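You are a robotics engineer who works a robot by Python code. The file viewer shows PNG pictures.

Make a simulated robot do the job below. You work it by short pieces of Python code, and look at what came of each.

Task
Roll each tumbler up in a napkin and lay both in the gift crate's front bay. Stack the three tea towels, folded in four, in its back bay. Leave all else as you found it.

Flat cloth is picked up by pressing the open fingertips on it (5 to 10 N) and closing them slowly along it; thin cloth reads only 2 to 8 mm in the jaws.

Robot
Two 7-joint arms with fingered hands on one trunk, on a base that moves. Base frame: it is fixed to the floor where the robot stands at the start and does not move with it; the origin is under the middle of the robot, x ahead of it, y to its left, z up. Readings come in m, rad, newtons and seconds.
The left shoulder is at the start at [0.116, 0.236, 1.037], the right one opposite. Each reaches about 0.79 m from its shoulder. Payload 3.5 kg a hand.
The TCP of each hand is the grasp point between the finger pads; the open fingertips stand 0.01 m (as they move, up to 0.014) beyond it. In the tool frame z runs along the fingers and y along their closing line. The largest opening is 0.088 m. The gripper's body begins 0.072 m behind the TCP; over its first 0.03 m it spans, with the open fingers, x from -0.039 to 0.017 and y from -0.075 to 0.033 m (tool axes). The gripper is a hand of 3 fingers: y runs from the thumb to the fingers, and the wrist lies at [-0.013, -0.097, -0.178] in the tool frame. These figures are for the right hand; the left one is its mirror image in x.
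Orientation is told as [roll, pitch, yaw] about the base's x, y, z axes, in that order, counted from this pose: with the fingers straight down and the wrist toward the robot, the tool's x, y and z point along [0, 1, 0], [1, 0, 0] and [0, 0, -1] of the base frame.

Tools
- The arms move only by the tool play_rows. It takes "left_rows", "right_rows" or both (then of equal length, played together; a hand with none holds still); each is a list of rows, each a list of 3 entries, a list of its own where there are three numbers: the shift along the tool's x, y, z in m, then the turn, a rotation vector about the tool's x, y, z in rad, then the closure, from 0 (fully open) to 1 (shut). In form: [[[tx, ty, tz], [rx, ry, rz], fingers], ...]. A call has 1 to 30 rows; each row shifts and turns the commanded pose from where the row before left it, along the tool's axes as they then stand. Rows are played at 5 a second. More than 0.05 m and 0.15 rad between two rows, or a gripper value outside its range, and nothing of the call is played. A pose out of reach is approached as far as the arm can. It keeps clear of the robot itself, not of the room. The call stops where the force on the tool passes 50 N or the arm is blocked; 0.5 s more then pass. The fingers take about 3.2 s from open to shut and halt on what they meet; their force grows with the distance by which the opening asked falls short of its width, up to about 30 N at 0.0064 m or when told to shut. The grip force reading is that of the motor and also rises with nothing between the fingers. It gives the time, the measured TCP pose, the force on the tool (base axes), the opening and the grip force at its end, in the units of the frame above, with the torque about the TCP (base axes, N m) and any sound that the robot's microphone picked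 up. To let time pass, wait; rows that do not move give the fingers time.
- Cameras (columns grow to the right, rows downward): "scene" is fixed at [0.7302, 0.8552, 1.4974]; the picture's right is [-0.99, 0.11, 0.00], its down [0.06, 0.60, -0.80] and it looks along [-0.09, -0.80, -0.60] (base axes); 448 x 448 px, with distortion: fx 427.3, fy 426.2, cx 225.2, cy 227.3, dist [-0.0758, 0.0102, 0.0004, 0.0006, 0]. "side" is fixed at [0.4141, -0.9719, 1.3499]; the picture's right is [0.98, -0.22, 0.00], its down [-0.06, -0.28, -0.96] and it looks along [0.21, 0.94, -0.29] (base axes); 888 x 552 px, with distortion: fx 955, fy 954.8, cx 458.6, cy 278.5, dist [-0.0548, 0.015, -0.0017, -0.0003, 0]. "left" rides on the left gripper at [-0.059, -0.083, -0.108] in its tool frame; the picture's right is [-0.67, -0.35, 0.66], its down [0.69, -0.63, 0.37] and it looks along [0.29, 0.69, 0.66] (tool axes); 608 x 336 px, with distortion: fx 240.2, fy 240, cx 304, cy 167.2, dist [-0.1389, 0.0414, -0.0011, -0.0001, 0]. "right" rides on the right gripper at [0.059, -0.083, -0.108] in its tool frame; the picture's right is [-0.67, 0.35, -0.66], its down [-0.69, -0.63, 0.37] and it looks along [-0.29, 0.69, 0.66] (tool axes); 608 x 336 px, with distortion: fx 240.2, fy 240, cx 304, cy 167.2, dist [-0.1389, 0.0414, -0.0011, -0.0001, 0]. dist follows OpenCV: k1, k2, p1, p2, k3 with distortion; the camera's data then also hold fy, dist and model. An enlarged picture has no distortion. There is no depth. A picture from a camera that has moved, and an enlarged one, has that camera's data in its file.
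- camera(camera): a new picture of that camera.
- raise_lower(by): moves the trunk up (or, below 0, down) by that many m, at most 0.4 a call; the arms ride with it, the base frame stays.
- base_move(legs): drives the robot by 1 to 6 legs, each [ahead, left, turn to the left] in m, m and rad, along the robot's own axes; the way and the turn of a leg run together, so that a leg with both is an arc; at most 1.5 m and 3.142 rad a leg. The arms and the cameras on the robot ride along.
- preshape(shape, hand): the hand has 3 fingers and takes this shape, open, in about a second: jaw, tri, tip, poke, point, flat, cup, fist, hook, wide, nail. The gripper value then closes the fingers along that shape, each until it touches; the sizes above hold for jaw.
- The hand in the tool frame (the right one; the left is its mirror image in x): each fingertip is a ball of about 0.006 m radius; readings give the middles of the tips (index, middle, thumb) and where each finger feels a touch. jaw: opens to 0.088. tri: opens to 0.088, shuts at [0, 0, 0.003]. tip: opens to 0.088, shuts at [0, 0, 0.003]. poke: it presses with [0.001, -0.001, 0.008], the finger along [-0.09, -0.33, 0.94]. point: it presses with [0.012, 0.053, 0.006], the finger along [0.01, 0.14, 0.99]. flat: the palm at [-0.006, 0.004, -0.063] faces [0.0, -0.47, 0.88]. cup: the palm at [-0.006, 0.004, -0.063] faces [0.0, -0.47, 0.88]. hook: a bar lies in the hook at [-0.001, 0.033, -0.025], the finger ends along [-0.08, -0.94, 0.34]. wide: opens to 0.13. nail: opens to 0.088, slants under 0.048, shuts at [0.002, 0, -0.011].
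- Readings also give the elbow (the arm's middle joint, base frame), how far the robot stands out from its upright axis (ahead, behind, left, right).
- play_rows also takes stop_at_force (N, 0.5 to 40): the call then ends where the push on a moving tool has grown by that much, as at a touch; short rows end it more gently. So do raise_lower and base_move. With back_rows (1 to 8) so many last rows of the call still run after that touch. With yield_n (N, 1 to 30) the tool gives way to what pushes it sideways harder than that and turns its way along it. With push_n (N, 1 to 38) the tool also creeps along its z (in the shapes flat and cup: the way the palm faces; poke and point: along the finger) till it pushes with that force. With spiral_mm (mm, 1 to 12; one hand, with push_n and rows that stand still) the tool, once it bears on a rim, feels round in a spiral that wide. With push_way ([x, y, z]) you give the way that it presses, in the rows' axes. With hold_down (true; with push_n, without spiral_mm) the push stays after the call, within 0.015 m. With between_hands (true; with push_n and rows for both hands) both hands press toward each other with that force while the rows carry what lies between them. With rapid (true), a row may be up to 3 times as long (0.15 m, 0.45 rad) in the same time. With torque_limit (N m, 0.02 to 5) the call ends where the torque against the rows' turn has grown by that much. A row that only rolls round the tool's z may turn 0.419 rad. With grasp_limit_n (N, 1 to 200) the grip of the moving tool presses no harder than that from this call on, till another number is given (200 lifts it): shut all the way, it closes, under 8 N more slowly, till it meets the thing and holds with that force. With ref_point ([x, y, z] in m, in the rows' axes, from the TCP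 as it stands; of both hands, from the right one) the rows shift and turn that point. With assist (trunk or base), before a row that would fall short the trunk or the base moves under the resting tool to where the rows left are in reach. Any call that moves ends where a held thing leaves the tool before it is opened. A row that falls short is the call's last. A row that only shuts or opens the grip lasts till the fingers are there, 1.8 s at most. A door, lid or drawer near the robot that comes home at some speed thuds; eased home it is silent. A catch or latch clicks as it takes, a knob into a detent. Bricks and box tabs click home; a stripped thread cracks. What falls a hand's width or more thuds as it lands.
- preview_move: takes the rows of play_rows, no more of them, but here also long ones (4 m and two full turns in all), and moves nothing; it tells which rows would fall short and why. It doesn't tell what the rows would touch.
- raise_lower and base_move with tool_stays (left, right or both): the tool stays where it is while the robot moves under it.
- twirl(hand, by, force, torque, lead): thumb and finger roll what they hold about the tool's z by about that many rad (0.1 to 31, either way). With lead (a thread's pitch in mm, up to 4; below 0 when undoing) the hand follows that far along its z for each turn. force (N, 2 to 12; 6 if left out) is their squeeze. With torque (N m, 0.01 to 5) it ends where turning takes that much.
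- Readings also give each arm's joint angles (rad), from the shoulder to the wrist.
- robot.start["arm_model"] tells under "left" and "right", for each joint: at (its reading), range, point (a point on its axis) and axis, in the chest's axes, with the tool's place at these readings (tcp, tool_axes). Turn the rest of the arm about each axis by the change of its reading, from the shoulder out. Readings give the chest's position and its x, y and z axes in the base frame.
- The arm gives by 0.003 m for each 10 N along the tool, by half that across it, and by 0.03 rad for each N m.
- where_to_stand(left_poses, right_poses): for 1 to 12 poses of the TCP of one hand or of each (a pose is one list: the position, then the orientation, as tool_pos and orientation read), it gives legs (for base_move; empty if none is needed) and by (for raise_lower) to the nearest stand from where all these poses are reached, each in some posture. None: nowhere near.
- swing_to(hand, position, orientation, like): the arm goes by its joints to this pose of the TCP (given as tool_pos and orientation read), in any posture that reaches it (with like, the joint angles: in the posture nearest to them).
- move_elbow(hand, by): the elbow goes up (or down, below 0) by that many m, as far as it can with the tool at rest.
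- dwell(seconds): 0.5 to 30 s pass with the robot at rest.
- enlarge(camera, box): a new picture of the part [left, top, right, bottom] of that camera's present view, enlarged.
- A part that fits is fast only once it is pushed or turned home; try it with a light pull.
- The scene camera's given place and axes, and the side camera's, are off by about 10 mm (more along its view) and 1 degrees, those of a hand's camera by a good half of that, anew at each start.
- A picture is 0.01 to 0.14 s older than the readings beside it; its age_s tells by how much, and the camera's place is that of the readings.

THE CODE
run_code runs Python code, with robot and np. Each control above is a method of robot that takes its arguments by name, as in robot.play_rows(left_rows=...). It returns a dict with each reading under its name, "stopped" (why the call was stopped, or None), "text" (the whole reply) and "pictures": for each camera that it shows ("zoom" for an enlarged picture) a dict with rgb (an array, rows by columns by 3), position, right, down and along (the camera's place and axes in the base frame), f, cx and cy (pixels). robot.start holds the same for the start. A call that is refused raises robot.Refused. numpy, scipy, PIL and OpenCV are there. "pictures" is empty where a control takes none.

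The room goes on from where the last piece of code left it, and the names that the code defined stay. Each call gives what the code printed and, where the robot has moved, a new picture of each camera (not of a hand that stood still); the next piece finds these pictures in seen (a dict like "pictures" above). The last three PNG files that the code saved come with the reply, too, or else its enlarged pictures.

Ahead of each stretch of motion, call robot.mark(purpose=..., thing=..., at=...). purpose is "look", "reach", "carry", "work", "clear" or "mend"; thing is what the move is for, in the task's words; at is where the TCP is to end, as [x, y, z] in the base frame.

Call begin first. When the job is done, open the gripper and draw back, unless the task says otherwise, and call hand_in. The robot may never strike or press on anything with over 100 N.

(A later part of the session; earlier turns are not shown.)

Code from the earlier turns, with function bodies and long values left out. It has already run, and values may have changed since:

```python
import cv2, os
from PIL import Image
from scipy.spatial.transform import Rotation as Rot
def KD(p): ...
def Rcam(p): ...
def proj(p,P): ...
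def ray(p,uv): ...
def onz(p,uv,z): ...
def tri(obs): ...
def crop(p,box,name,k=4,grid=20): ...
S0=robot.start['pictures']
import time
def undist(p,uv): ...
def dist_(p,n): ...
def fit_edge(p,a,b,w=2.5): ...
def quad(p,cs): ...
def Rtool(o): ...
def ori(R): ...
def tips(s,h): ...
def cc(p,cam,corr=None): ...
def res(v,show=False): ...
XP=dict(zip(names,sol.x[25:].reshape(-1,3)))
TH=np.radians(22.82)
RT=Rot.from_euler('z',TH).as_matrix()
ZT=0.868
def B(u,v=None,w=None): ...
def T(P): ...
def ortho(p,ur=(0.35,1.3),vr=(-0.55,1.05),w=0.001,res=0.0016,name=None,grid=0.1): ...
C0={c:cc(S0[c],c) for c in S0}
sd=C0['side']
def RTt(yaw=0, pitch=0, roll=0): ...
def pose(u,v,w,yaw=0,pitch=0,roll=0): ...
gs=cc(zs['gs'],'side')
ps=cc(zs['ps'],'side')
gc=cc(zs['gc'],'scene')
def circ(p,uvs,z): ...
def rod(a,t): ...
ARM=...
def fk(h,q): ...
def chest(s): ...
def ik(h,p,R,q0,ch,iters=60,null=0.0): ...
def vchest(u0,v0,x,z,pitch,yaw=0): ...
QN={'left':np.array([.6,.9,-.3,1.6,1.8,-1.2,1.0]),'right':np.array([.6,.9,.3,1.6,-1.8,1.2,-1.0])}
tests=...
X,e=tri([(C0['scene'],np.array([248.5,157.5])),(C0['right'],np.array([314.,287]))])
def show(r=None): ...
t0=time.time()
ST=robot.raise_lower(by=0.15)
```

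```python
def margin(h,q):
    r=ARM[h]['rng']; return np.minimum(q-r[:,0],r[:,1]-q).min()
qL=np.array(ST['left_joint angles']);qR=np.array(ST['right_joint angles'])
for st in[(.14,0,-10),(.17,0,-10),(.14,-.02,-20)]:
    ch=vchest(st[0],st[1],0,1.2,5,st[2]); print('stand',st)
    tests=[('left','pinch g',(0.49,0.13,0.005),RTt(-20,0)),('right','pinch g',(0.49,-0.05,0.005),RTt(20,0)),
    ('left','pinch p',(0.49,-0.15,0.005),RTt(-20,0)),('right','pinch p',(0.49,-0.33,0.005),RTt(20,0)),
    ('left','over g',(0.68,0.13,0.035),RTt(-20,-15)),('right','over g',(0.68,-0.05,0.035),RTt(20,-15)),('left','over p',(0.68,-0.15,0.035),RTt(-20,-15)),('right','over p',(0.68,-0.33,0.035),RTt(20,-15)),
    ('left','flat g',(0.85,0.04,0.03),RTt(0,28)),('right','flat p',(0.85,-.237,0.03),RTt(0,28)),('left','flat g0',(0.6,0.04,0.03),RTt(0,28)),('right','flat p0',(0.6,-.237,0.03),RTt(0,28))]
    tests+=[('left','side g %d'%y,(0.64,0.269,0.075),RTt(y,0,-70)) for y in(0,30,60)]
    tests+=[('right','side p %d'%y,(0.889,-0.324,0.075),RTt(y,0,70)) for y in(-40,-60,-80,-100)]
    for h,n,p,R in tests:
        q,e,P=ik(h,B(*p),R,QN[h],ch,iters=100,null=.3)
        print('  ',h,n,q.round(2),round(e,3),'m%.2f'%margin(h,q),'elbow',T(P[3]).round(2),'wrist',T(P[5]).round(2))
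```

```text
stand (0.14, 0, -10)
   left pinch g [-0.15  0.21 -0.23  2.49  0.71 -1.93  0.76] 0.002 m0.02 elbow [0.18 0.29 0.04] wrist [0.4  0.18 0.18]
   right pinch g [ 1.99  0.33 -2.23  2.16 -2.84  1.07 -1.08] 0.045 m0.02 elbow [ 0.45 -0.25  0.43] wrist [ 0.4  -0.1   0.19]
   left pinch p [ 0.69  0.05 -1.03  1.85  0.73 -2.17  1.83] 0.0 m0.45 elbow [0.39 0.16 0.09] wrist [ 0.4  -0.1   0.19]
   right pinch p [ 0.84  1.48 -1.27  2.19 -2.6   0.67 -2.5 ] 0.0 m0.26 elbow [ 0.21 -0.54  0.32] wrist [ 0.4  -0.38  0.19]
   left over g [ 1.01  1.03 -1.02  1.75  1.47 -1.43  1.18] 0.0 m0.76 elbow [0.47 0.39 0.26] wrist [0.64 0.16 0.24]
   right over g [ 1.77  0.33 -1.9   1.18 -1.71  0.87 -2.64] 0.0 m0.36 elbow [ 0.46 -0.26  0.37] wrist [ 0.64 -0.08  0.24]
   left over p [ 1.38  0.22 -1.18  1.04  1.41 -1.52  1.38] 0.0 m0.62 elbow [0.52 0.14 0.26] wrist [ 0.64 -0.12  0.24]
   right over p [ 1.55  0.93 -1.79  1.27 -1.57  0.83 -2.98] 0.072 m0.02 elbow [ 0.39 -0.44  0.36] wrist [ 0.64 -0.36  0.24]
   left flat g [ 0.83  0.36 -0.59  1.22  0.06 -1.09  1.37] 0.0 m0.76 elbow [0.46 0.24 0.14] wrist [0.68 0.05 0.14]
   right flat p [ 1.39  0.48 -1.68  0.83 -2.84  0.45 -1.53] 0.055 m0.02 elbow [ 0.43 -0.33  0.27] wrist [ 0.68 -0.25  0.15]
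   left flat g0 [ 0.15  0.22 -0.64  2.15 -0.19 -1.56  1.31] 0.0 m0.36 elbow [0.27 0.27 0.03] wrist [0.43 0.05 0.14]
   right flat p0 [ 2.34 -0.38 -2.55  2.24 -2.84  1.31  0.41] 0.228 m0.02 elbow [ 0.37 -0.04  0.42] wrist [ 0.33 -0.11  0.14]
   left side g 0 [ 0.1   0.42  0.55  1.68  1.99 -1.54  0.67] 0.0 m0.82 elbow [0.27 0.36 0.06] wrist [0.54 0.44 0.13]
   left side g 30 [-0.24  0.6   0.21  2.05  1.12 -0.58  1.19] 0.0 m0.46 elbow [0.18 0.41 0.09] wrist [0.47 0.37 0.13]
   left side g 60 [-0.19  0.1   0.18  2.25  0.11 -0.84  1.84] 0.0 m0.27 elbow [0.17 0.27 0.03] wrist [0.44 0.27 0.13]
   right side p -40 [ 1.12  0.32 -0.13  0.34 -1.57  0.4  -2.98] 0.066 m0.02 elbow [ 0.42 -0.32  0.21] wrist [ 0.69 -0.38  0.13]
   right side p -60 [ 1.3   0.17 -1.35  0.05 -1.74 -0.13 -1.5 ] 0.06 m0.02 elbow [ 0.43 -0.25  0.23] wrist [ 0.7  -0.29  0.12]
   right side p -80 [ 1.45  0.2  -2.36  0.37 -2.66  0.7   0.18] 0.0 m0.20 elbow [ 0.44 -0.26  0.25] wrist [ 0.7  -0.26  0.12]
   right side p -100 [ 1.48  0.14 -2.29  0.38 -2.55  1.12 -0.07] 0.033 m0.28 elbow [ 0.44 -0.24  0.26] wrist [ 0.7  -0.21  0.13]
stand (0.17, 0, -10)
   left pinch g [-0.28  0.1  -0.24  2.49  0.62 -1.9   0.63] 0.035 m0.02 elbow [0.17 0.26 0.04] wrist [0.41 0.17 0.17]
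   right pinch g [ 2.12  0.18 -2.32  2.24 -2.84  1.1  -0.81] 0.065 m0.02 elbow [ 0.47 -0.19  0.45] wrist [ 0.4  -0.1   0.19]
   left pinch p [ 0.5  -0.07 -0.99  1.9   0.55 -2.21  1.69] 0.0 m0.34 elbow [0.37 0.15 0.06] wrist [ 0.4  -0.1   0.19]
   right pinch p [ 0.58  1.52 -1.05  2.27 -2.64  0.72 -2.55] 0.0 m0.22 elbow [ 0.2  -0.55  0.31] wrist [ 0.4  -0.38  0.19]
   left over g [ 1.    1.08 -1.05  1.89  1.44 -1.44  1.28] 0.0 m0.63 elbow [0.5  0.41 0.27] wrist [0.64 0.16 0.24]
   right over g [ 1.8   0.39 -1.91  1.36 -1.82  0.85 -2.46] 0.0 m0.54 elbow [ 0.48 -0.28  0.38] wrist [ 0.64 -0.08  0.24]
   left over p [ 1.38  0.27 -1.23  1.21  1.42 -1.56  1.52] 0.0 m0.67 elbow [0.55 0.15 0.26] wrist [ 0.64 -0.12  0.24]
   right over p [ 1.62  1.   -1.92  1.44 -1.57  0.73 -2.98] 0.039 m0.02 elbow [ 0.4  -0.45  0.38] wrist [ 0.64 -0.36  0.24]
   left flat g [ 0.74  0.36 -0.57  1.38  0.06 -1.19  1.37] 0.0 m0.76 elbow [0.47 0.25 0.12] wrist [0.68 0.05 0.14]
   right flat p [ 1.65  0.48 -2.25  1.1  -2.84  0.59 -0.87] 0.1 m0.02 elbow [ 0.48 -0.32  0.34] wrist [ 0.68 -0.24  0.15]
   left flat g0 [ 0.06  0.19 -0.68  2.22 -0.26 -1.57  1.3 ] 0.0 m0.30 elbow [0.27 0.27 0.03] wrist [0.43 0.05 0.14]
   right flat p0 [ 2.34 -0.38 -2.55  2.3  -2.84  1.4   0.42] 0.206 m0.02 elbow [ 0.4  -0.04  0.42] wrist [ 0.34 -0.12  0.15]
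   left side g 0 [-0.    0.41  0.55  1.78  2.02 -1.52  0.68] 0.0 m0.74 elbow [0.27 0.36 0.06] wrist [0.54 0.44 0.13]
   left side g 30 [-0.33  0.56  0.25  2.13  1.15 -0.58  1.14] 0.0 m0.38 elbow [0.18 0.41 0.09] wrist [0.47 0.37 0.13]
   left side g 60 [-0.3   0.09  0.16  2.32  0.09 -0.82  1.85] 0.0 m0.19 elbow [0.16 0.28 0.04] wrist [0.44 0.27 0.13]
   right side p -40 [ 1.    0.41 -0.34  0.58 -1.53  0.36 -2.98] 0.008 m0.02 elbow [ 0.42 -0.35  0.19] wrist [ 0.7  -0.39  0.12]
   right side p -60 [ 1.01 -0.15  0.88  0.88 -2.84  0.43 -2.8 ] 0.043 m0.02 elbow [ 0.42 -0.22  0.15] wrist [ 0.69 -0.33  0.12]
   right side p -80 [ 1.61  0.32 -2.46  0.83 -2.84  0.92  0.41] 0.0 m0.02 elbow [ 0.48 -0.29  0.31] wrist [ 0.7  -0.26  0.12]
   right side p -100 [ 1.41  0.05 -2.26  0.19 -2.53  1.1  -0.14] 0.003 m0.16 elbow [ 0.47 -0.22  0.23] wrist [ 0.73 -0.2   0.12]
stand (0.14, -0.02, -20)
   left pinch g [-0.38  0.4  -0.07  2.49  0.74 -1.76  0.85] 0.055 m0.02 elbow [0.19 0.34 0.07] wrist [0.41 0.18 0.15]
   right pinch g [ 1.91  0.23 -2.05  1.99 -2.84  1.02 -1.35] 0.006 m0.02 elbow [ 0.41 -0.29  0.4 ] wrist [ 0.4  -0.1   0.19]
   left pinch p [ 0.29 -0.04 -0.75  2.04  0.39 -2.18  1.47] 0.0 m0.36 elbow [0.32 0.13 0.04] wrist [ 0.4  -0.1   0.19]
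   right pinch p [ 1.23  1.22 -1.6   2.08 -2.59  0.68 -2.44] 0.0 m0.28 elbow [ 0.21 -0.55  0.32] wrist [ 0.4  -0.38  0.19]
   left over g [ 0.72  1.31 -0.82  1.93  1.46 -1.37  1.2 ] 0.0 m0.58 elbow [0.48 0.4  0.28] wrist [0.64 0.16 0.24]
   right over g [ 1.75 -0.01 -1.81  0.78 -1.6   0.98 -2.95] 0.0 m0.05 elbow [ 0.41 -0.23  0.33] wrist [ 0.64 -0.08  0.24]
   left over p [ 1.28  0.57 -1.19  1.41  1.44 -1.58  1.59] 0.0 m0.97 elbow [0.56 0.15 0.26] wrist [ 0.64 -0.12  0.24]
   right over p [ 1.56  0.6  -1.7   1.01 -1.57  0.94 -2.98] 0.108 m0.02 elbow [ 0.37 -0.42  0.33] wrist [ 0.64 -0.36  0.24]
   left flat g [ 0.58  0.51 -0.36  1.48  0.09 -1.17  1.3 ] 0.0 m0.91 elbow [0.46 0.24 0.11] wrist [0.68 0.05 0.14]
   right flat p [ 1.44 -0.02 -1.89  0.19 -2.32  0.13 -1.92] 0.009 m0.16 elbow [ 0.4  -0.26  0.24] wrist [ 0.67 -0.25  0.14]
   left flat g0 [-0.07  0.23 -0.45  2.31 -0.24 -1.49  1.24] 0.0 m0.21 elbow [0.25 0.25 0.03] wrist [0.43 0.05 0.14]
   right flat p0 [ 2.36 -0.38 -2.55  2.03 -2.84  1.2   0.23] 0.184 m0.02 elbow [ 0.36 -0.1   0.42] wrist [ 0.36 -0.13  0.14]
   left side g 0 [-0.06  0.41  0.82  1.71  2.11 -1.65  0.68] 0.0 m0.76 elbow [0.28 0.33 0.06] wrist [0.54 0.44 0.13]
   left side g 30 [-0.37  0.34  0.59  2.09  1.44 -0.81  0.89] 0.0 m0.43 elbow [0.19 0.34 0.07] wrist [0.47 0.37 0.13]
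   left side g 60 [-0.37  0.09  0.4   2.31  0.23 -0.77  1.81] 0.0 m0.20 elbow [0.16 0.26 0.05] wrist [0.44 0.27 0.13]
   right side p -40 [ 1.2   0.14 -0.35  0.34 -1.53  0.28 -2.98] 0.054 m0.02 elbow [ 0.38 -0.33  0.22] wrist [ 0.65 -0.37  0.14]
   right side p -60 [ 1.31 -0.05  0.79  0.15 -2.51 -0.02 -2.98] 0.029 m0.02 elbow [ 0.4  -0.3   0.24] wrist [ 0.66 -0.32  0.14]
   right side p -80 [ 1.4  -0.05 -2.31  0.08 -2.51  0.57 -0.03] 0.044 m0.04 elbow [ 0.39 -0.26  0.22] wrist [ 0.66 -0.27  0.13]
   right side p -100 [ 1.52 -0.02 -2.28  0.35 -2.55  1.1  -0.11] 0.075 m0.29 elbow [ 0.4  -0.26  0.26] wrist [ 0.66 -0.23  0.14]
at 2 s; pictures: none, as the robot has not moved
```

```python
QN['left']=np.array([.6,.6,-.6,1.6,1.0,-1.4,1.1]);QN['right']=QN['left'].copy()
def ikq(h,p,R,ch,q0=None): 
    return ik(h,B(*p),R,QN[h] if q0 is None else q0,ch,iters=100,null=.3)
for st in[(.15,0,-5),(.18,0,-5),(.15,0,0)]:
    ch=vchest(st[0],st[1],0,1.2,5,st[2]); print('stand',st)
    tests=[('left','pinch g',(0.49,0.13,0.005),RTt(-20,0)),('right','pinch g',(0.49,-0.05,0.005),RTt(20,0)),
    ('left','pinch p',(0.49,-0.15,0.005),RTt(-30,0)),('right','pinch p',(0.49,-0.33,0.005),RTt(10,0)),
    ('left','over g',(0.68,0.13,0.035),RTt(-20,-10)),('right','over g',(0.68,-0.05,0.035),RTt(20,-10)),('left','over p',(0.68,-0.15,0.035),RTt(-30,-10)),('right','over p',(0.68,-0.33,0.035),RTt(10,-10)),
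    ('left','flat g',(0.85,0.04,0.03),RTt(0,28)),('right','flat p',(0.85,-.237,0.03),RTt(0,28)),('left','flat g0',(0.6,0.04,0.03),RTt(0,28)),('right','flat p0',(0.6,-.237,0.03),RTt(0,28))]
    tests+=[('right','side p %d %d'%(y,r),(0.889,-0.324,0.075),RTt(y,0,r)) for y in(-40,-60,-80) for r in(60,70)]
    for h,n,p,R in tests:
        q,e,P=ikq(h,p,R,ch)
        print('  ',h,n,q.round(2),round(e,3),'m%.2f'%margin(h,q),'elbow',T(P[3]).round(2),'wrist',T(P[5]).round(2))
```

```text
stand (0.15, 0, -5)
   left pinch g [-0.09  0.21 -0.31  2.47  0.71 -1.94  0.77] 0.0 m0.05 elbow [0.19 0.29 0.03] wrist [0.4  0.18 0.19]
   right pinch g [ 0.57  0.48 -0.98  2.25  0.83 -1.94  1.51] 0.0 m0.26 elbow [ 0.32 -0.36  0.09] wrist [ 0.4  -0.1   0.19]
   left pinch p [ 0.97  0.16 -1.26  1.85  0.9  -1.91  1.84] 0.0 m0.56 elbow [0.45 0.19 0.14] wrist [ 0.41 -0.09  0.19]
   right pinch p [-0.04  1.14 -0.24  2.29  1.02 -1.21  0.89] 0.0 m0.22 elbow [ 0.15 -0.51  0.19] wrist [ 0.39 -0.36  0.19]
   left over g [ 0.98  0.92 -0.96  1.77  1.34 -1.45  1.18] 0.0 m0.74 elbow [0.46 0.4  0.24] wrist [0.62 0.16 0.23]
   right over g [ 1.2   0.48 -1.1   1.46  1.31 -1.48  1.18] 0.0 m0.88 elbow [ 0.46 -0.32  0.23] wrist [ 0.62 -0.09  0.23]
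   left over p [ 1.38  0.16 -1.2   1.08  1.32 -1.38  1.18] 0.0 m0.57 elbow [0.51 0.15 0.26] wrist [ 0.63 -0.11  0.23]
   right over p [ 0.84  0.98 -0.72  1.54  1.44 -1.38  0.74] 0.0 m0.97 elbow [ 0.35 -0.47  0.23] wrist [ 0.62 -0.36  0.23]
   left flat g [ 0.91  0.29 -0.68  1.14  0.06 -1.06  1.4 ] 0.0 m0.69 elbow [0.46 0.24 0.15] wrist [0.68 0.05 0.14]
   right flat p [ 0.88  0.46 -0.6   1.09  0.29 -0.69  0.95] 0.0 m0.86 elbow [ 0.41 -0.34  0.16] wrist [ 0.68 -0.25  0.14]
   left flat g0 [ 0.2   0.2  -0.72  2.11 -0.17 -1.57  1.33] 0.0 m0.40 elbow [0.27 0.27 0.04] wrist [0.43 0.05 0.14]
   right flat p0 [ 0.12  0.6  -0.43  2.19  0.19 -1.15  1.07] 0.0 m0.32 elbow [ 0.19 -0.41  0.07] wrist [ 0.43 -0.25  0.14]
   right side p -40 60 [ 0.97  0.44 -0.15  0.67  1.18 -0.53  0.77] 0.0 m0.63 elbow [ 0.42 -0.34  0.19] wrist [ 0.71 -0.38  0.15]
   right side p -40 70 [ 0.96  0.32  0.24  0.57  1.39 -0.55  0.3 ] 0.0 m0.54 elbow [ 0.43 -0.32  0.18] wrist [ 0.7  -0.39  0.12]
   right side p -60 60 [ 0.88  0.2   0.17  0.91  0.1  -0.64  1.59] 0.0 m0.60 elbow [ 0.41 -0.29  0.14] wrist [ 0.7  -0.32  0.15]
   right side p -60 70 [ 0.84  0.17  0.23  0.89  0.1  -0.4   1.51] 0.0 m0.57 elbow [ 0.4  -0.28  0.13] wrist [ 0.69 -0.32  0.12]
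   right side p -80 60 [ 0.98 -0.03  0.46  0.85 -0.73 -0.74  2.15] 0.0 m0.37 elbow [ 0.42 -0.22  0.16] wrist [ 0.71 -0.25  0.15]
   right side p -80 70 [ 0.96 -0.1   0.64  0.84 -1.09 -0.46  2.3 ] 0.0 m0.30 elbow [ 0.42 -0.21  0.15] wrist [ 0.7  -0.26  0.12]
stand (0.18, 0, -5)
   left pinch g [-0.24  0.08 -0.31  2.49  0.62 -1.92  0.61] 0.021 m0.02 elbow [0.17 0.26 0.04] wrist [0.41 0.17 0.17]
   right pinch g [ 0.2   0.21 -0.79  2.32  0.62 -2.04  1.14] 0.0 m0.19 elbow [ 0.25 -0.29  0.03] wrist [ 0.4  -0.1   0.19]
   left pinch p [ 0.9   0.11 -1.27  1.91  0.89 -2.03  1.89] 0.0 m0.52 elbow [0.47 0.19 0.13] wrist [ 0.41 -0.09  0.19]
   right pinch p [-0.18  1.09 -0.14  2.37  1.   -1.23  0.85] 0.0 m0.14 elbow [ 0.15 -0.51  0.19] wrist [ 0.39 -0.36  0.19]
   left over g [ 0.96  0.97 -0.99  1.9   1.32 -1.47  1.28] 0.0 m0.61 elbow [0.48 0.41 0.24] wrist [0.62 0.16 0.23]
   right over g [ 1.2   0.54 -1.15  1.61  1.31 -1.5   1.3 ] 0.0 m0.90 elbow [ 0.48 -0.34  0.24] wrist [ 0.62 -0.09  0.23]
   left over p [ 1.36  0.2  -1.23  1.24  1.31 -1.44  1.32] 0.0 m0.61 elbow [0.54 0.17 0.25] wrist [ 0.63 -0.11  0.23]
   right over p [ 0.79  1.06 -0.73  1.68  1.43 -1.36  0.82] 0.0 m0.83 elbow [ 0.36 -0.49  0.24] wrist [ 0.62 -0.36  0.23]
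   left flat g [ 0.81  0.3  -0.66  1.32  0.06 -1.17  1.4 ] 0.0 m0.70 elbow [0.47 0.25 0.13] wrist [0.68 0.05 0.14]
   right flat p [ 0.78  0.5  -0.57  1.29  0.28 -0.79  0.99] 0.0 m0.90 elbow [ 0.41 -0.36  0.14] wrist [ 0.68 -0.25  0.14]
   left flat g0 [ 0.11  0.18 -0.76  2.18 -0.25 -1.57  1.3 ] 0.0 m0.33 elbow [0.27 0.27 0.03] wrist [0.43 0.05 0.14]
   right flat p0 [ 0.    0.55 -0.38  2.28  0.17 -1.15  0.99] 0.0 m0.23 elbow [ 0.19 -0.39  0.07] wrist [ 0.43 -0.25  0.14]
   right side p -40 60 [ 0.81  0.5  -0.17  0.96  1.02 -0.6   1.05] 0.0 m0.90 elbow [ 0.42 -0.37  0.16] wrist [ 0.71 -0.38  0.15]
   right side p -40 70 [ 0.78  0.45 -0.1   0.9   1.32 -0.46  0.71] 0.0 m0.85 elbow [ 0.42 -0.36  0.14] wrist [ 0.7  -0.39  0.12]
   right side p -60 60 [ 0.75  0.2   0.13  1.14  0.15 -0.76  1.63] 0.0 m0.60 elbow [ 0.41 -0.29  0.12] wrist [ 0.7  -0.32  0.15]
   right side p -60 70 [ 0.71  0.17  0.18  1.11  0.13 -0.51  1.57] 0.0 m0.57 elbow [ 0.4  -0.29  0.11] wrist [ 0.69 -0.32  0.12]
   right side p -80 60 [ 0.82 -0.02  0.29  1.09 -0.51 -0.88  2.13] 0.0 m0.38 elbow [ 0.43 -0.23  0.12] wrist [ 0.71 -0.25  0.15]
   right side p -80 70 [ 0.79 -0.08  0.38  1.08 -0.76 -0.62  2.23] 0.0 m0.32 elbow [ 0.42 -0.22  0.11] wrist [ 0.7  -0.26  0.12]
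stand (0.15, 0, 0)
   left pinch g [ 0.05  0.34 -0.44  2.41  0.77 -1.92  0.9 ] 0.0 m0.10 elbow [0.2  0.33 0.04] wrist [0.4  0.18 0.19]
   right pinch g [ 0.31  0.36 -0.78  2.31  0.73 -2.02  1.31] 0.0 m0.21 elbow [ 0.28 -0.32  0.05] wrist [ 0.4  -0.1   0.19]
   left pinch p [ 1.06  0.1  -1.32  1.78  0.92 -1.81  1.81] 0.0 m0.51 elbow [0.45 0.19 0.16] wrist [ 0.41 -0.09  0.19]
   right pinch p [-0.23  1.21 -0.13  2.34  0.96 -1.11  0.95] 0.0 m0.17 elbow [ 0.16 -0.52  0.22] wrist [ 0.39 -0.36  0.19]
   left over g [ 1.04  0.8  -0.99  1.68  1.34 -1.45  1.12] 0.0 m0.84 elbow [0.44 0.39 0.23] wrist [0.62 0.16 0.23]
   right over g [ 1.16  0.61 -1.08  1.57  1.31 -1.5   1.26] 0.0 m0.94 elbow [ 0.47 -0.33  0.23] wrist [ 0.62 -0.09  0.23]
   left over p [ 1.47  0.04 -1.27  0.91  1.39 -1.28  1.07] 0.0 m0.44 elbow [0.48 0.14 0.27] wrist [ 0.63 -0.11  0.23]
   right over p [ 0.73  1.1  -0.65  1.63  1.45 -1.36  0.79] 0.0 m0.88 elbow [ 0.36 -0.48  0.24] wrist [ 0.62 -0.36  0.23]
   left flat g [ 1.03  0.22 -0.82  0.99  0.08 -0.98  1.45] 0.0 m0.62 elbow [0.46 0.23 0.17] wrist [0.68 0.05 0.14]
   right flat p [ 0.76  0.54 -0.51  1.23  0.29 -0.76  0.96] 0.0 m0.95 elbow [ 0.41 -0.35  0.15] wrist [ 0.68 -0.25  0.14]
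   left flat g0 [ 0.29  0.19 -0.79  2.05 -0.13 -1.56  1.35] 0.0 m0.46 elbow [0.27 0.27 0.04] wrist [0.43 0.05 0.14]
   right flat p0 [ 0.    0.61 -0.33  2.26  0.17 -1.15  1.07] 0.0 m0.26 elbow [ 0.19 -0.41  0.08] wrist [ 0.43 -0.25  0.14]
   right side p -40 60 [ 0.82  0.54 -0.11  0.87  1.08 -0.58  0.97] 0.0 m0.84 elbow [ 0.42 -0.36  0.16] wrist [ 0.71 -0.38  0.15]
   right side p -40 70 [ 0.79  0.46  0.07  0.8   1.36 -0.51  0.57] 0.0 m0.77 elbow [ 0.42 -0.34  0.15] wrist [ 0.7  -0.39  0.12]
   right side p -60 60 [ 0.77  0.23  0.26  1.07  0.14 -0.72  1.56] 0.0 m0.63 elbow [ 0.41 -0.28  0.12] wrist [ 0.7  -0.32  0.15]
   right side p -60 70 [ 0.73  0.21  0.29  1.05  0.15 -0.48  1.49] 0.0 m0.61 elbow [ 0.4  -0.28  0.11] wrist [ 0.69 -0.32  0.12]
   right side p -80 60 [ 0.88  0.    0.48  1.02 -0.61 -0.8   2.07] 0.0 m0.40 elbow [ 0.43 -0.22  0.13] wrist [ 0.71 -0.25  0.15]
   right side p -80 70 [ 0.86 -0.07  0.6   1.02 -0.87 -0.53  2.16] 0.0 m0.34 elbow [ 0.42 -0.2   0.13] wrist [ 0.7  -0.26  0.12]
at 2 s; pictures: none, as the robot has not moved
```

```python
def leg_to(u,v,yaw):
    x,y,a=ST['robot x, y, heading']; P=B(u,v,0); th=TH+np.radians(yaw)-a
    d=Rot.from_euler('z',-(a+th/2)).as_matrix()@np.array([P[0]-x,P[1]-y,0])
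    k=1 if abs(th)<1e-6 else (th/2)/np.sin(th/2)
    return [float(d[0]*k),float(d[1]*k),float(th)]
lg=leg_to(.14,0,0);print(lg)
robot.mark(purpose='reach',thing='tumblers',at=[0.41,0.54,1.26])
ST=robot.base_move(legs=[lg]); show()
```

```text
[0.13759938479513634, 0.027100450388401937, 0.39728413530510603]
t 4.5 stopped: None
left T [0.5858 0.3439 0.3945] z [-0. -0. -1.] y [ 1.  0. -0.] F [-1.9 -0.6  1.8] w 0.0876 ff 0.0 q [ 1.41  1.64 -0.63  1.9   2.22 -1.9   1.28] elb [0.29 0.51 0.43]
right T [ 0.5412 -0.0639  0.4197] z [-0. -0. -1.] y [ 1.  0. -0.] F [-1.6 -1.2  0.2] w 0.0876 ff 0.0 q [ 2.36  1.06 -1.42  1.96 -1.98  1.83 -2.3 ] elb [ 0.38 -0.36  0.57]
base [0.139  0.0015] 0.4 chest [0.1396 0.0018 0.3324] pitch 5.1 [-0.276, 0.178]
at 5 s; pictures: scene, right, left, side
```

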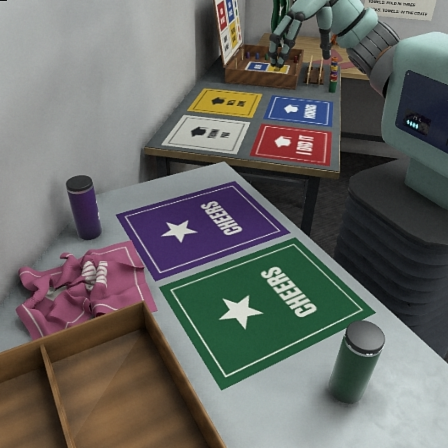

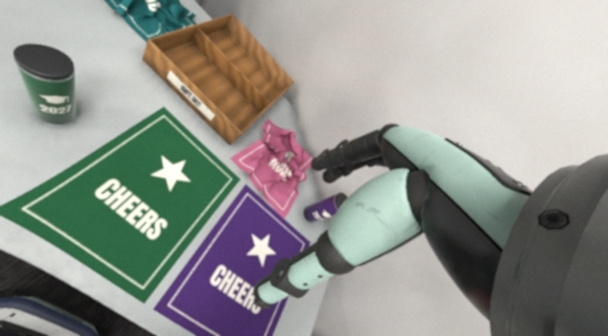

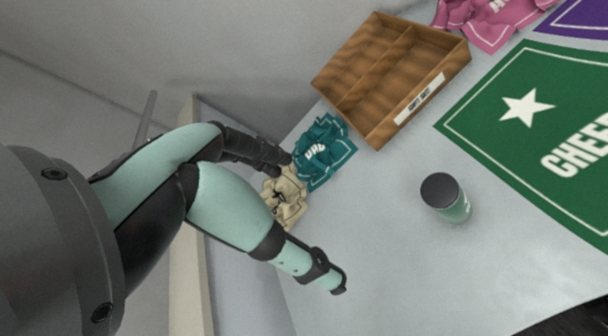

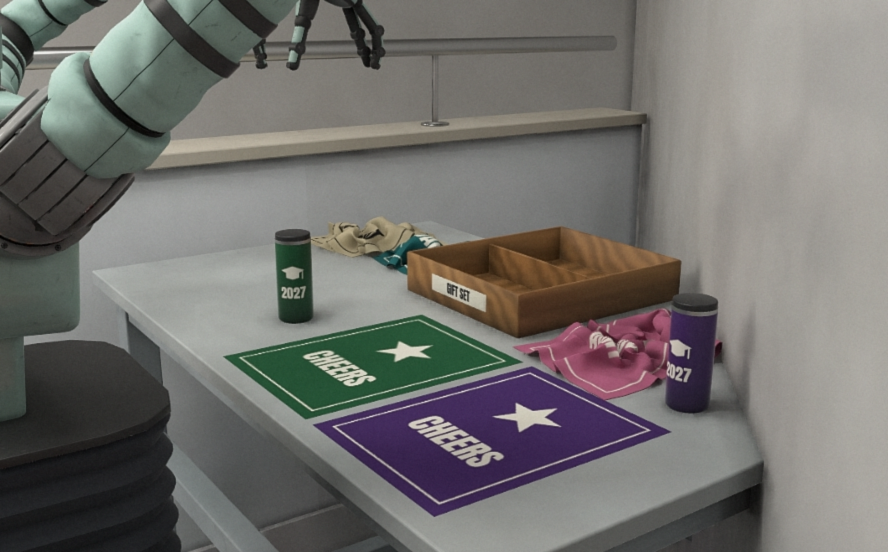

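```python
from scipy.interpolate import PchipInterpolator, CubicSpline
GR={'left':0.,'right':0.}
def cur(h): return np.array(ST[h+'_tool_pos']),Rtool(ST[h+'_orientation'])
def dense(h,wps,start=None):
    p0,Rs=start or cur(h)
    P=[p0];R=[Rs];G=[GR[h]]
    for w in wps:
        P.append(B(w[0]) if w[0] is not None else P[-1]); R.append(w[1] if len(w)>1 and w[1] is not None else R[-1]); G.append(w[2] if len(w)>2 and w[2] is not None else G[-1])
    return np.array(P),R,np.array(G)
def seglen(P,R,v,w):
    return np.array([max(np.linalg.norm(P[i+1]-P[i])/v,np.linalg.norm(Rot.from_matrix(R[i].T@R[i+1]).as_rotvec())/w,0.3) for i in range(len(P)-1)])
def sample(P,R,G,d,n,ease=(1,1)):
    s=np.r_[0,np.cumsum(d)]
    t=np.linspace(0,1,400); vel=np.ones(400); k=min(.3,2.5/max(n,1))
    if ease[0]: vel=np.minimum(vel,.25+.75*t/k)
    if ease[1]: vel=np.minimum(vel,.2+.8*(1-t)/k)
    c=np.r_[0,np.cumsum((vel[1:]+vel[:-1])/2)]; c/=c[-1]
    ss=np.interp(np.linspace(0,1,n+1),t,c)*s[-1]
    Pt=PchipInterpolator(s,P@RT)(ss)@RT.T
    Q=Rot.from_matrix(np.array(R)).as_quat()
    for i in range(1,len(Q)):
        if Q[i]@Q[i-1]<0: Q[i]*=-1
    Rr=Rot.from_quat(PchipInterpolator(s,Q)(ss)).as_matrix()
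    return Pt,Rr,np.interp(ss,s,G)
def torows(P,R,G):
    return [[(R[i].T@(P[i+1]-P[i])).tolist(),Rot.from_matrix(R[i].T@R[i+1]).as_rotvec().tolist(),float(np.clip(G[i+1],0,1))] for i in range(len(P)-1)]
def plan(left=None,right=None,v=.035,w=.11,n=None,ease=(1,1),start=None):
    D={h:dense(h,x,(start or {}).get(h)) for h,x in(('left',left),('right',right)) if x}
    L={h:seglen(d[0],d[1],v,w) for h,d in D.items()}
    if len(L)==2 and len(L['left'])==len(L['right']):
        m=np.maximum(L['left'],L['right']); L={h:m for h in L}
    N=n or int(np.ceil(max(l.sum() for l in L.values())+sum(ease)*.9))
    while True:
        S={h:sample(*D[h],L[h],N,ease) for h in D}; rows={h:torows(*S[h]) for h in S}
        if all(np.linalg.norm(r[0])<.049 and np.linalg.norm(r[1])<.148 for x in rows.values() for r in x): break
        N+=1
    return rows,S
def sim(S,ch=None,q0=None,pr=True):
    out={}
    for h,(P,R,G) in S.items():
        q=np.array((q0 or {}).get(h,ST[h+'_joint angles'])); c=ch or chest(ST); E=[];M=[];EL=[];WR=[]
        for p,r in zip(P,R):
            q,e,J=ik(h,p,r,q,c,iters=14,null=.05); E.append(e);M.append(margin(h,q));EL.append(T(J[3]));WR.append(T(J[5]))
        out[h]=q
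        if pr: print(h,'n',len(P)-1,'err %.3f'%max(E),'margin %.2f'%min(M),'low elbow',np.array(EL)[np.argmin(np.array(EL)[:,2])].round(2),'low wrist %.3f'%np.array(WR)[:,2].min(),'q',q.round(2))
    return out
def prev(rows):
    r=robot.preview_move(**{h+'_rows':x[:30] for h,x in rows.items()}); print('preview:',r['text'])
def play(rows,quiet=False,**kw):
    global ST
    n=len(next(iter(rows.values()))); k=int(np.ceil(n/30)); m=int(np.ceil(n/k))
    for i in range(0,n,m):
        ST=robot.play_rows(**{h+'_rows':x[i:i+m] for h,x in rows.items()},**kw)
        for h,x in rows.items(): GR[h]=x[i:i+m][-1][2]
        if ST['stopped']: print('STOPPED',ST['stopped']); break
    if not quiet: show()
    return ST
def go(left=None,right=None,v=.035,w=.11,n=None,ease=(1,1),quiet=False,**kw):
    rows,S=plan(left,right,v,w,n,ease); return play(rows,quiet,**kw)
def still(n,**g): return {h:[[[0,0,0],[0,0,0],float(x)] for x in(np.linspace(GR[h],gg,n+1)[1:])] for h,gg in g.items()}
def mark(purpose,thing,p): robot.mark(purpose=purpose,thing=thing,at=[float(x) for x in B(p)])
def cam(c): return cc(robot.camera(camera=c)['pictures'][c],c)
for c in('left','right'):
    p=cc(seen[c],c); print(c,{n:proj(p,XP[n])[0].round(1).tolist() for n in XP if n[:2] in('g_','c_')})
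crop(seen['left'],[250,0,608,230],'a.png',k=3); crop(seen['right'],[0,0,360,336],'b.png',k=3)
```

```text
left {'g_nl': [606.8, 254.8], 'g_fl': [431.8, 126.0], 'g_fr': [523.4, 38.5], 'g_nr': [1744.9, 20.2], 'c_nr_top': [465.0, 38.6], 'c_nr_bot': [470.6, 59.3], 'c_fr_top': [373.5, 10.8]}
right {'g_nl': [-11.1, 210.9], 'g_fl': [163.0, 106.7], 'g_fr': [239.7, 179.2], 'g_nr': [143.3, 303.5], 'c_nr_top': [240.4, 133.1], 'c_nr_bot': [228.9, 144.7], 'c_fr_top': [293.5, 81.5]}
at 5 s; pictures: a.png, b.png
```

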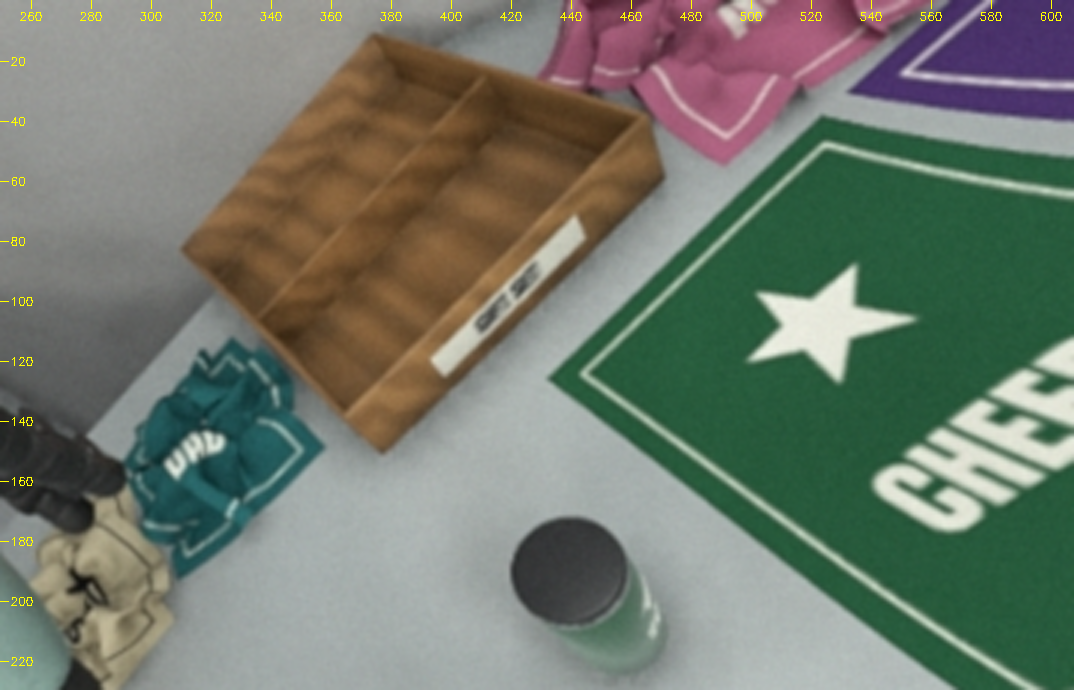

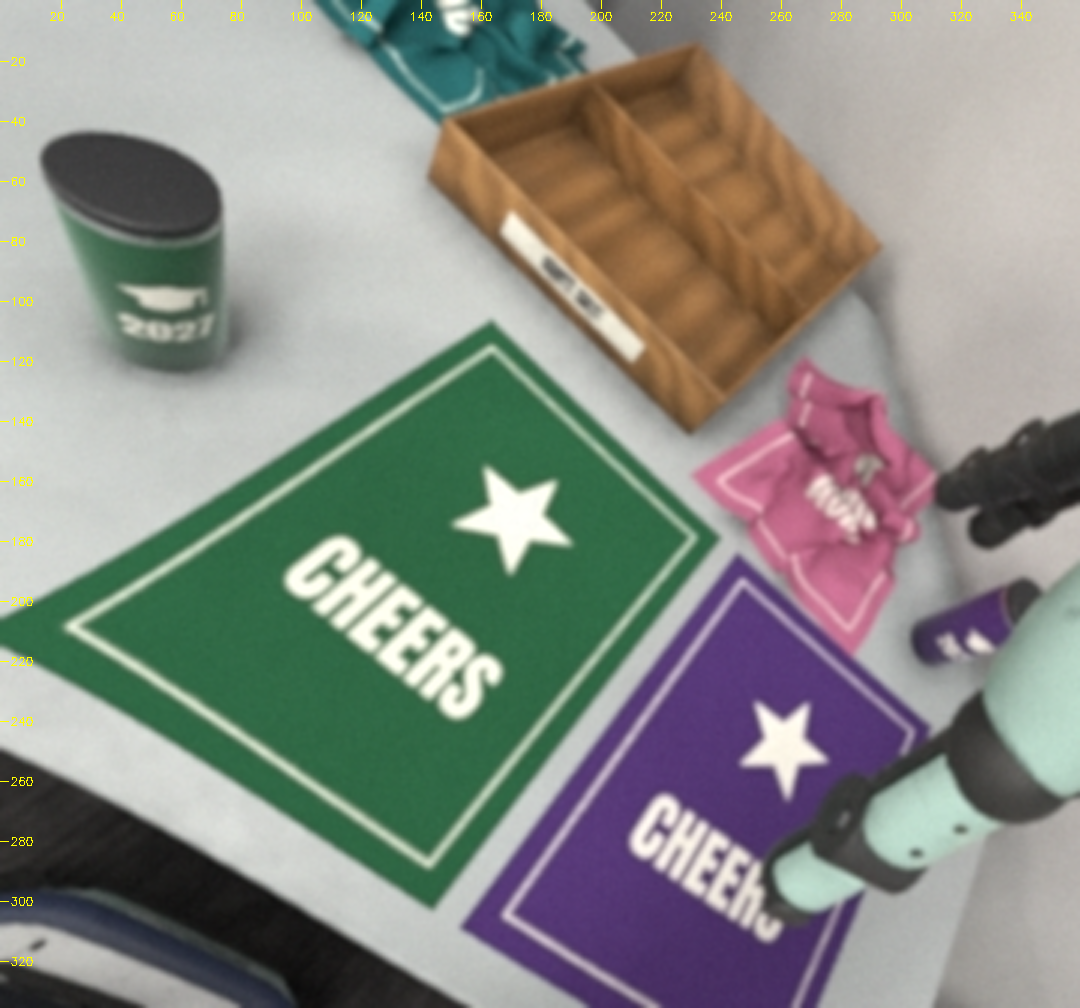

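```python
pl=cc(seen['left'],'left');pr_=cc(seen['right'],'right')
for n,a,b,c in[('nl',(365,137.5),(147.5,39),(407.5,251.3)),('fl',(309.5,82.5),(232,13.3),(560.3,226.5)),('fr',(374,10.5),(293.3,81.5),(680.5,260.2)),('nr',(465.5,38),(240.5,132.5),(518,294.5)),('dl',(336,107),(198,27.5),(489,243.7))]:
    X,e=tri([(pl,np.array(a,float)),(pr_,np.array(b,float)),(sd,np.array(c,float))]);print(n,T(X),np.round(e,1))
print('divider scene',T(onz(cc(seen['scene'],'scene'),[(42,345),(66,440)],ZT+.063)))
print('wall',T(onz(ps,[(522,290),(575,420),(628,535)],ZT))[:,:2],T(onz(C0['scene'],[(100,192),(60,232)],ZT))[:,:2])
print('green top',T(tri([(pl,np.array([439.,189.5])),(gs,np.array([411.,81])),(gc,np.array([265.,112]))])[0]))
GT=np.array([.640,.268]);PT=np.array([.889,-.324])
RgL=RTt(15,0,-72);RgR=RTt(-72,0,70)
def along(p,R,d): return np.array(p,float)+RT.T@R@np.array(d,float)
gL=along([*GT,.072],RgL,[0,0,.004]); gR=along([*PT,.072],RgR,[0,0,.004])
preL=along(gL,RgL,[0,0,-.06]); preR=along(gR,RgR,[0,0,-.08])+[0,0,.02]
rows,S=plan(left=[(preL+[0,.02,.09],RTt(10,0,-55)),(preL,RgL)]); sim(S);prev(rows)
qpre,e,J=ikq('right',preR+[-.04,0,.08],RgR,chest(ST));print(qpre,e,T(J))
q0=np.array(ST['right_joint angles']);cp,cR=chest(ST)
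for t in np.linspace(0,1,9):
    p,R,P,A=fk('right',q0+(qpre-q0)*t); print(T(cp+cR@p).round(2),T(cp+cR@P[3]).round(2))
```

```text
nl [0.8698 0.2967 0.0722] [0.7 0.8 0.8]
fl [1.2223 0.2995 0.0694] [0.3 0.5 0.4]
fr [ 1.2235 -0.0062  0.069 ] [0.2 0.3 0.3]
nr [ 0.8706 -0.0059  0.0704] [0.5 0.5 0.5]
dl [1.0449 0.2937 0.0602] [1.2 1.2 0.3]
divider scene [[1.0446 0.0024 0.063 ]
 [1.0478 0.1719 0.063 ]]
wall [[ 1.0639 -0.2335]
 [ 0.9781 -0.3277]
 [ 0.9157 -0.3993]] [[ 0.8184 -0.4833]
 [ 0.9496 -0.3604]]
green top [0.6382 0.2662 0.1405]
left n 14 err 0.000 margin 0.46 low elbow [0.2  0.49 0.16] low wrist 0.134 q [ 0.04  0.98 -0.07  1.72  2.21 -0.59  0.37]
preview: every row is in reach
left fingertips at the last pose, as now bent (base frame): [[0.493, 0.562, 0.964], [0.491, 0.566, 0.951], [0.413, 0.504, 0.96]]
[ 0.5814  0.12    0.3178  1.7982  0.1006 -1.1862  1.8468] 3.3803021192790595e-16 [[ 0.1763 -0.1721  0.3297]
 [ 0.1877 -0.2385  0.332 ]
 [ 0.2298 -0.245   0.2524]
 [ 0.3533 -0.2643  0.0801]
 [ 0.4399 -0.2792  0.1186]
 [ 0.584  -0.3045  0.2466]
 [ 0.6335 -0.3232  0.2315]]
[ 0.54 -0.06  0.42] [ 0.38 -0.36  0.56]
[0.5  0.05 0.41] [ 0.42 -0.34  0.53]
[0.46 0.13 0.45] [ 0.46 -0.32  0.47]
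[0.45 0.15 0.54] [ 0.48 -0.31  0.41]
[0.51 0.1  0.62] [ 0.49 -0.3   0.34]
[ 0.62 -0.    0.64] [ 0.48 -0.3   0.26]
[ 0.73 -0.13  0.56] [ 0.45 -0.29  0.19]
[ 0.8  -0.25  0.4 ] [ 0.41 -0.28  0.13]
[ 0.78 -0.35  0.2 ] [ 0.35 -0.26  0.08]
at 5 s; pictures: scene, side
```

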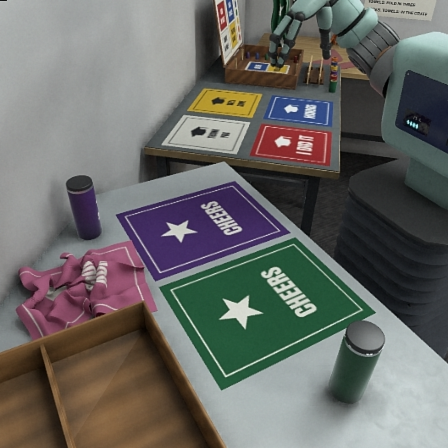

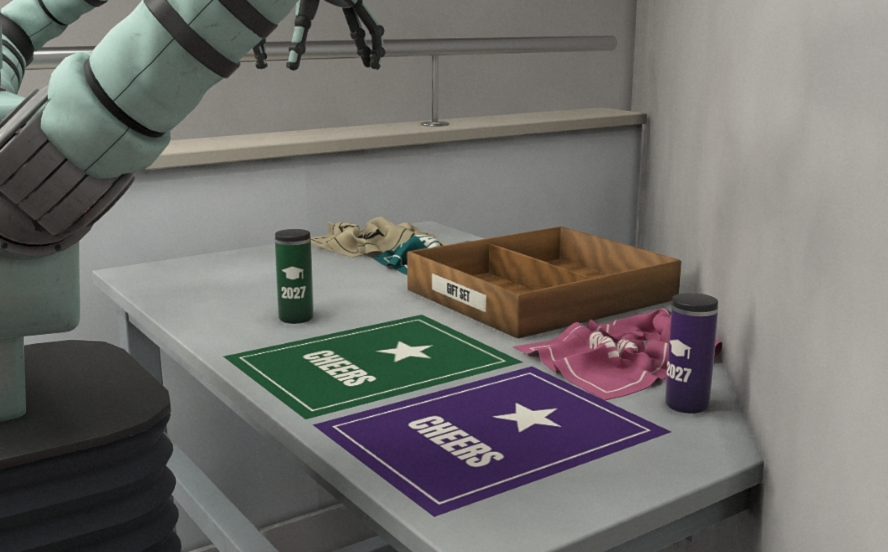

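```python
GT=np.array([.639,.267])
gL=along([*GT,.072],RgL,[0,0,.004]);preL=along(gL,RgL,[0,0,-.06])
p1=preR+[-.04,0,.08];print(p1)
mark('reach','purple tumbler',p1)
try:
    ST=robot.swing_to(hand='right',position=B(p1).tolist(),orientation=ori(RgR).tolist(),like=[.62,.3,0.0,1.8,.45,-1.1,1.6]); show()
except robot.Refused as e: print('refused',e)
```

```text
[ 0.7811 -0.3461  0.198 ]
t 9.6 stopped: None
left T [0.5841 0.342  0.3955] z [-0.  0. -1.] y [1. 0. 0.] F [0.  0.9 1.1] w 0.0876 ff 0.1 q [ 1.41  1.64 -0.63  1.9   2.22 -1.9   1.28] elb [0.29 0.51 0.43]
right T [ 0.7815 -0.3461  0.198 ] z [ 0.89  0.29 -0.34] y [ 0.31 -0.95  0.  ] F [-1.8 -1.1  0.3] w 0.0879 ff 0.1 q [ 0.63  0.93 -0.44  1.79  0.34 -1.32  2.86] elb [ 0.35 -0.45  0.19]
base [0.1388 0.0015] 0.4 chest [0.1382 0.0001 0.3324] pitch 5.0 [-0.276, 0.178]
at 10 s; pictures: scene, right, side
```

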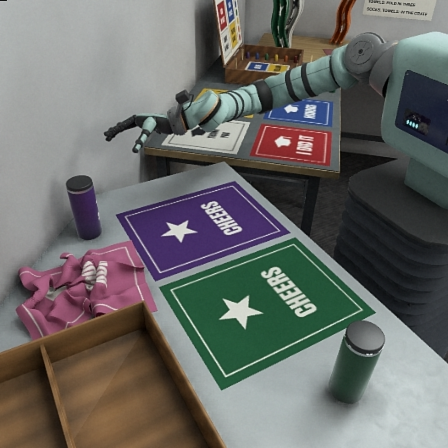

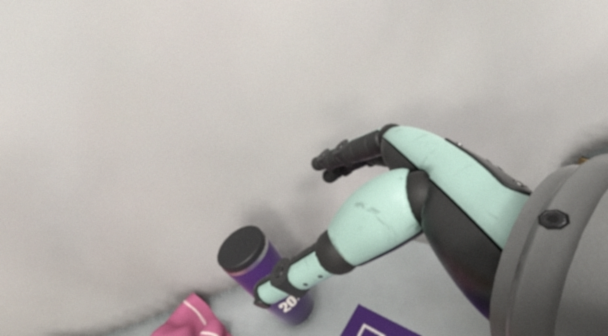

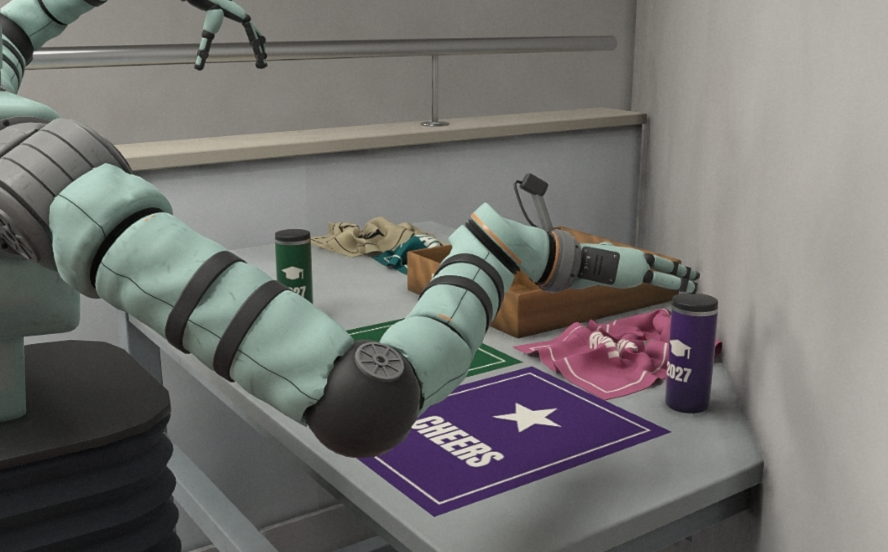

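```python
pr_=cc(seen['right'],'right')
print('purple top',T(tri([(pr_,np.array([241.,246])),(ps,np.array([425.,72])),(C0['scene'],np.array([78.7,181.5]))])[0]),T(onz(pr_,[(241,246)],ZT+.141)))
preR2=along(gR,RgR,[0,0,-.055])
rows,S=plan(left=[(preL+[0,.02,.09],RTt(10,0,-55)),(preL,RgL)],right=[(preR2+[-.022,-.007,.05],RgR,.08),(preR2,RgR,.13)]); sim(S);prev(rows)
mark('reach','green and purple tumblers',preR2)
play(rows);
```

```text
purple top [ 0.8875 -0.3234  0.1388] [[ 0.8764 -0.3205  0.141 ]]
left n 14 err 0.000 margin 0.47 low elbow [0.2  0.49 0.16] low wrist 0.134 q [ 0.04  0.97 -0.07  1.72  2.2  -0.6   0.37]
right n 14 err 0.000 margin 0.30 low elbow [ 0.36 -0.3   0.09] low wrist 0.138 q [ 0.61  0.2   0.17  1.3  -0.23 -0.74  2.1 ]
preview: every row is in reach
left fingertips at the last pose, as now bent (base frame): [[0.492, 0.563, 0.963], [0.491, 0.566, 0.949], [0.413, 0.504, 0.959]]
right fingertips at the last pose, as now bent (base frame): [[0.943, -0.02, 0.961], [0.941, -0.023, 0.948], [0.876, 0.053, 0.957]]
t 13.5 stopped: None
left T [0.6242 0.3188 0.0913] z [ 0.25 -0.92 -0.31] y [ 0.97  0.26 -0.  ] F [ 0.6  1.  -1.3] w 0.0876 ff 0.0 q [ 0.07  1.13 -0.24  1.74  2.48 -0.43  0.13] elb [0.21 0.51 0.19]
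right T [ 0.8424 -0.3378  0.0895] z [ 0.89  0.29 -0.35] y [ 0.31 -0.95 -0.  ] F [-2.3 -1.3  0.8] w 0.0745 ff 0.1 q [ 0.63  0.53 -0.27  1.31 -0.11 -0.89  2.62] elb [ 0.37 -0.36  0.12]
base [0.1388 0.0015] 0.4 chest [0.1381 0.0006 0.3319] pitch 5.1 [-0.276, 0.178]
left joints allow a turn about the tool's z of : [1.396, -2.269]
right joints allow a turn about the tool's z of : [2.269, -0.698]
at 14 s; pictures: scene, right, left, side
```

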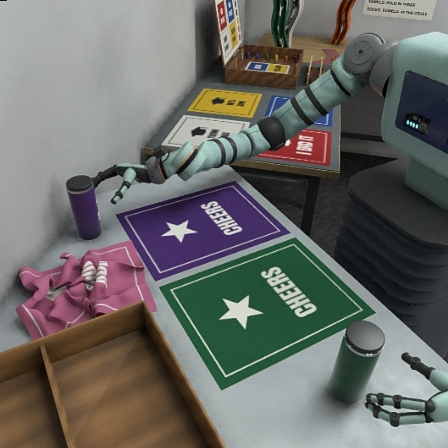

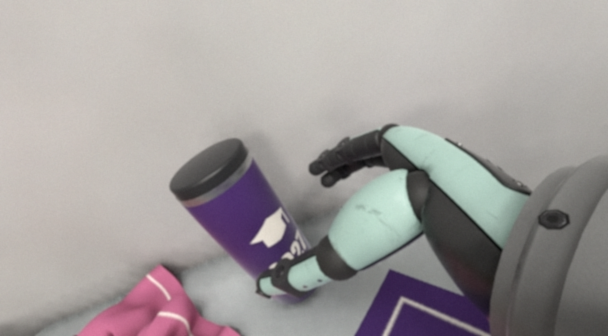

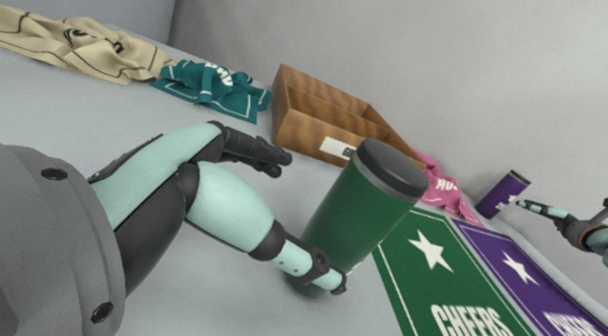

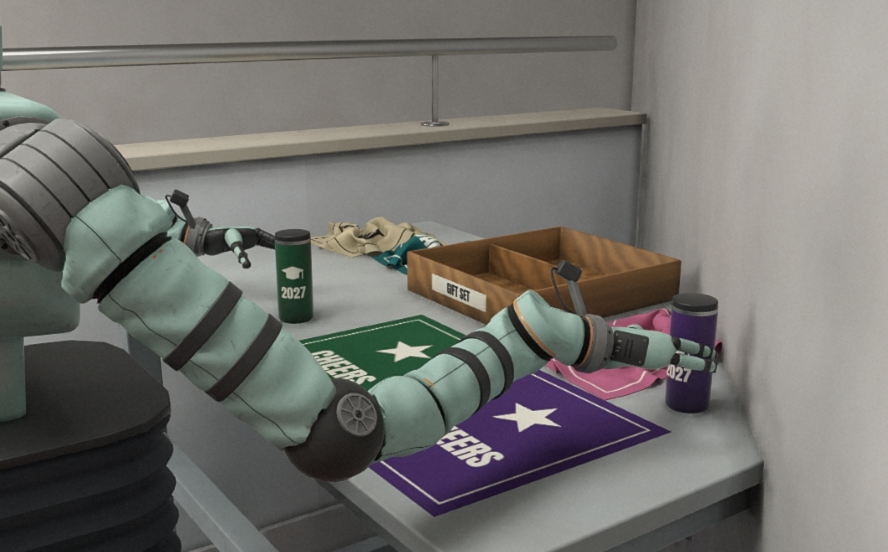

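```python
def overlay(p,pts3,name,k=2,col=(255,255,0)):
    im=cv2.resize(np.ascontiguousarray(p['rgb']),None,fx=k,fy=k,interpolation=cv2.INTER_CUBIC)
    for uv in proj(p,B(np.array(pts3))):
        if abs(uv).max()<3000: cv2.circle(im,(int((uv[0]+.5)*k),int((uv[1]+.5)*k)),1,col,-1)
    Image.fromarray(im).save(name)
def cyl(c,r=.0275,hs=(0,.07,.14)):
    a=np.linspace(0,2*np.pi,40); return np.concatenate([np.c_[c[0]+r*np.cos(a),c[1]+r*np.sin(a),np.full(40,h)] for h in hs])
overlay(cc(seen['left'],'left'),cyl(GT),'a.png');overlay(cc(seen['right'],'right'),cyl(PT),'b.png')
```

```text
at 14 s; pictures: a.png, b.png
```

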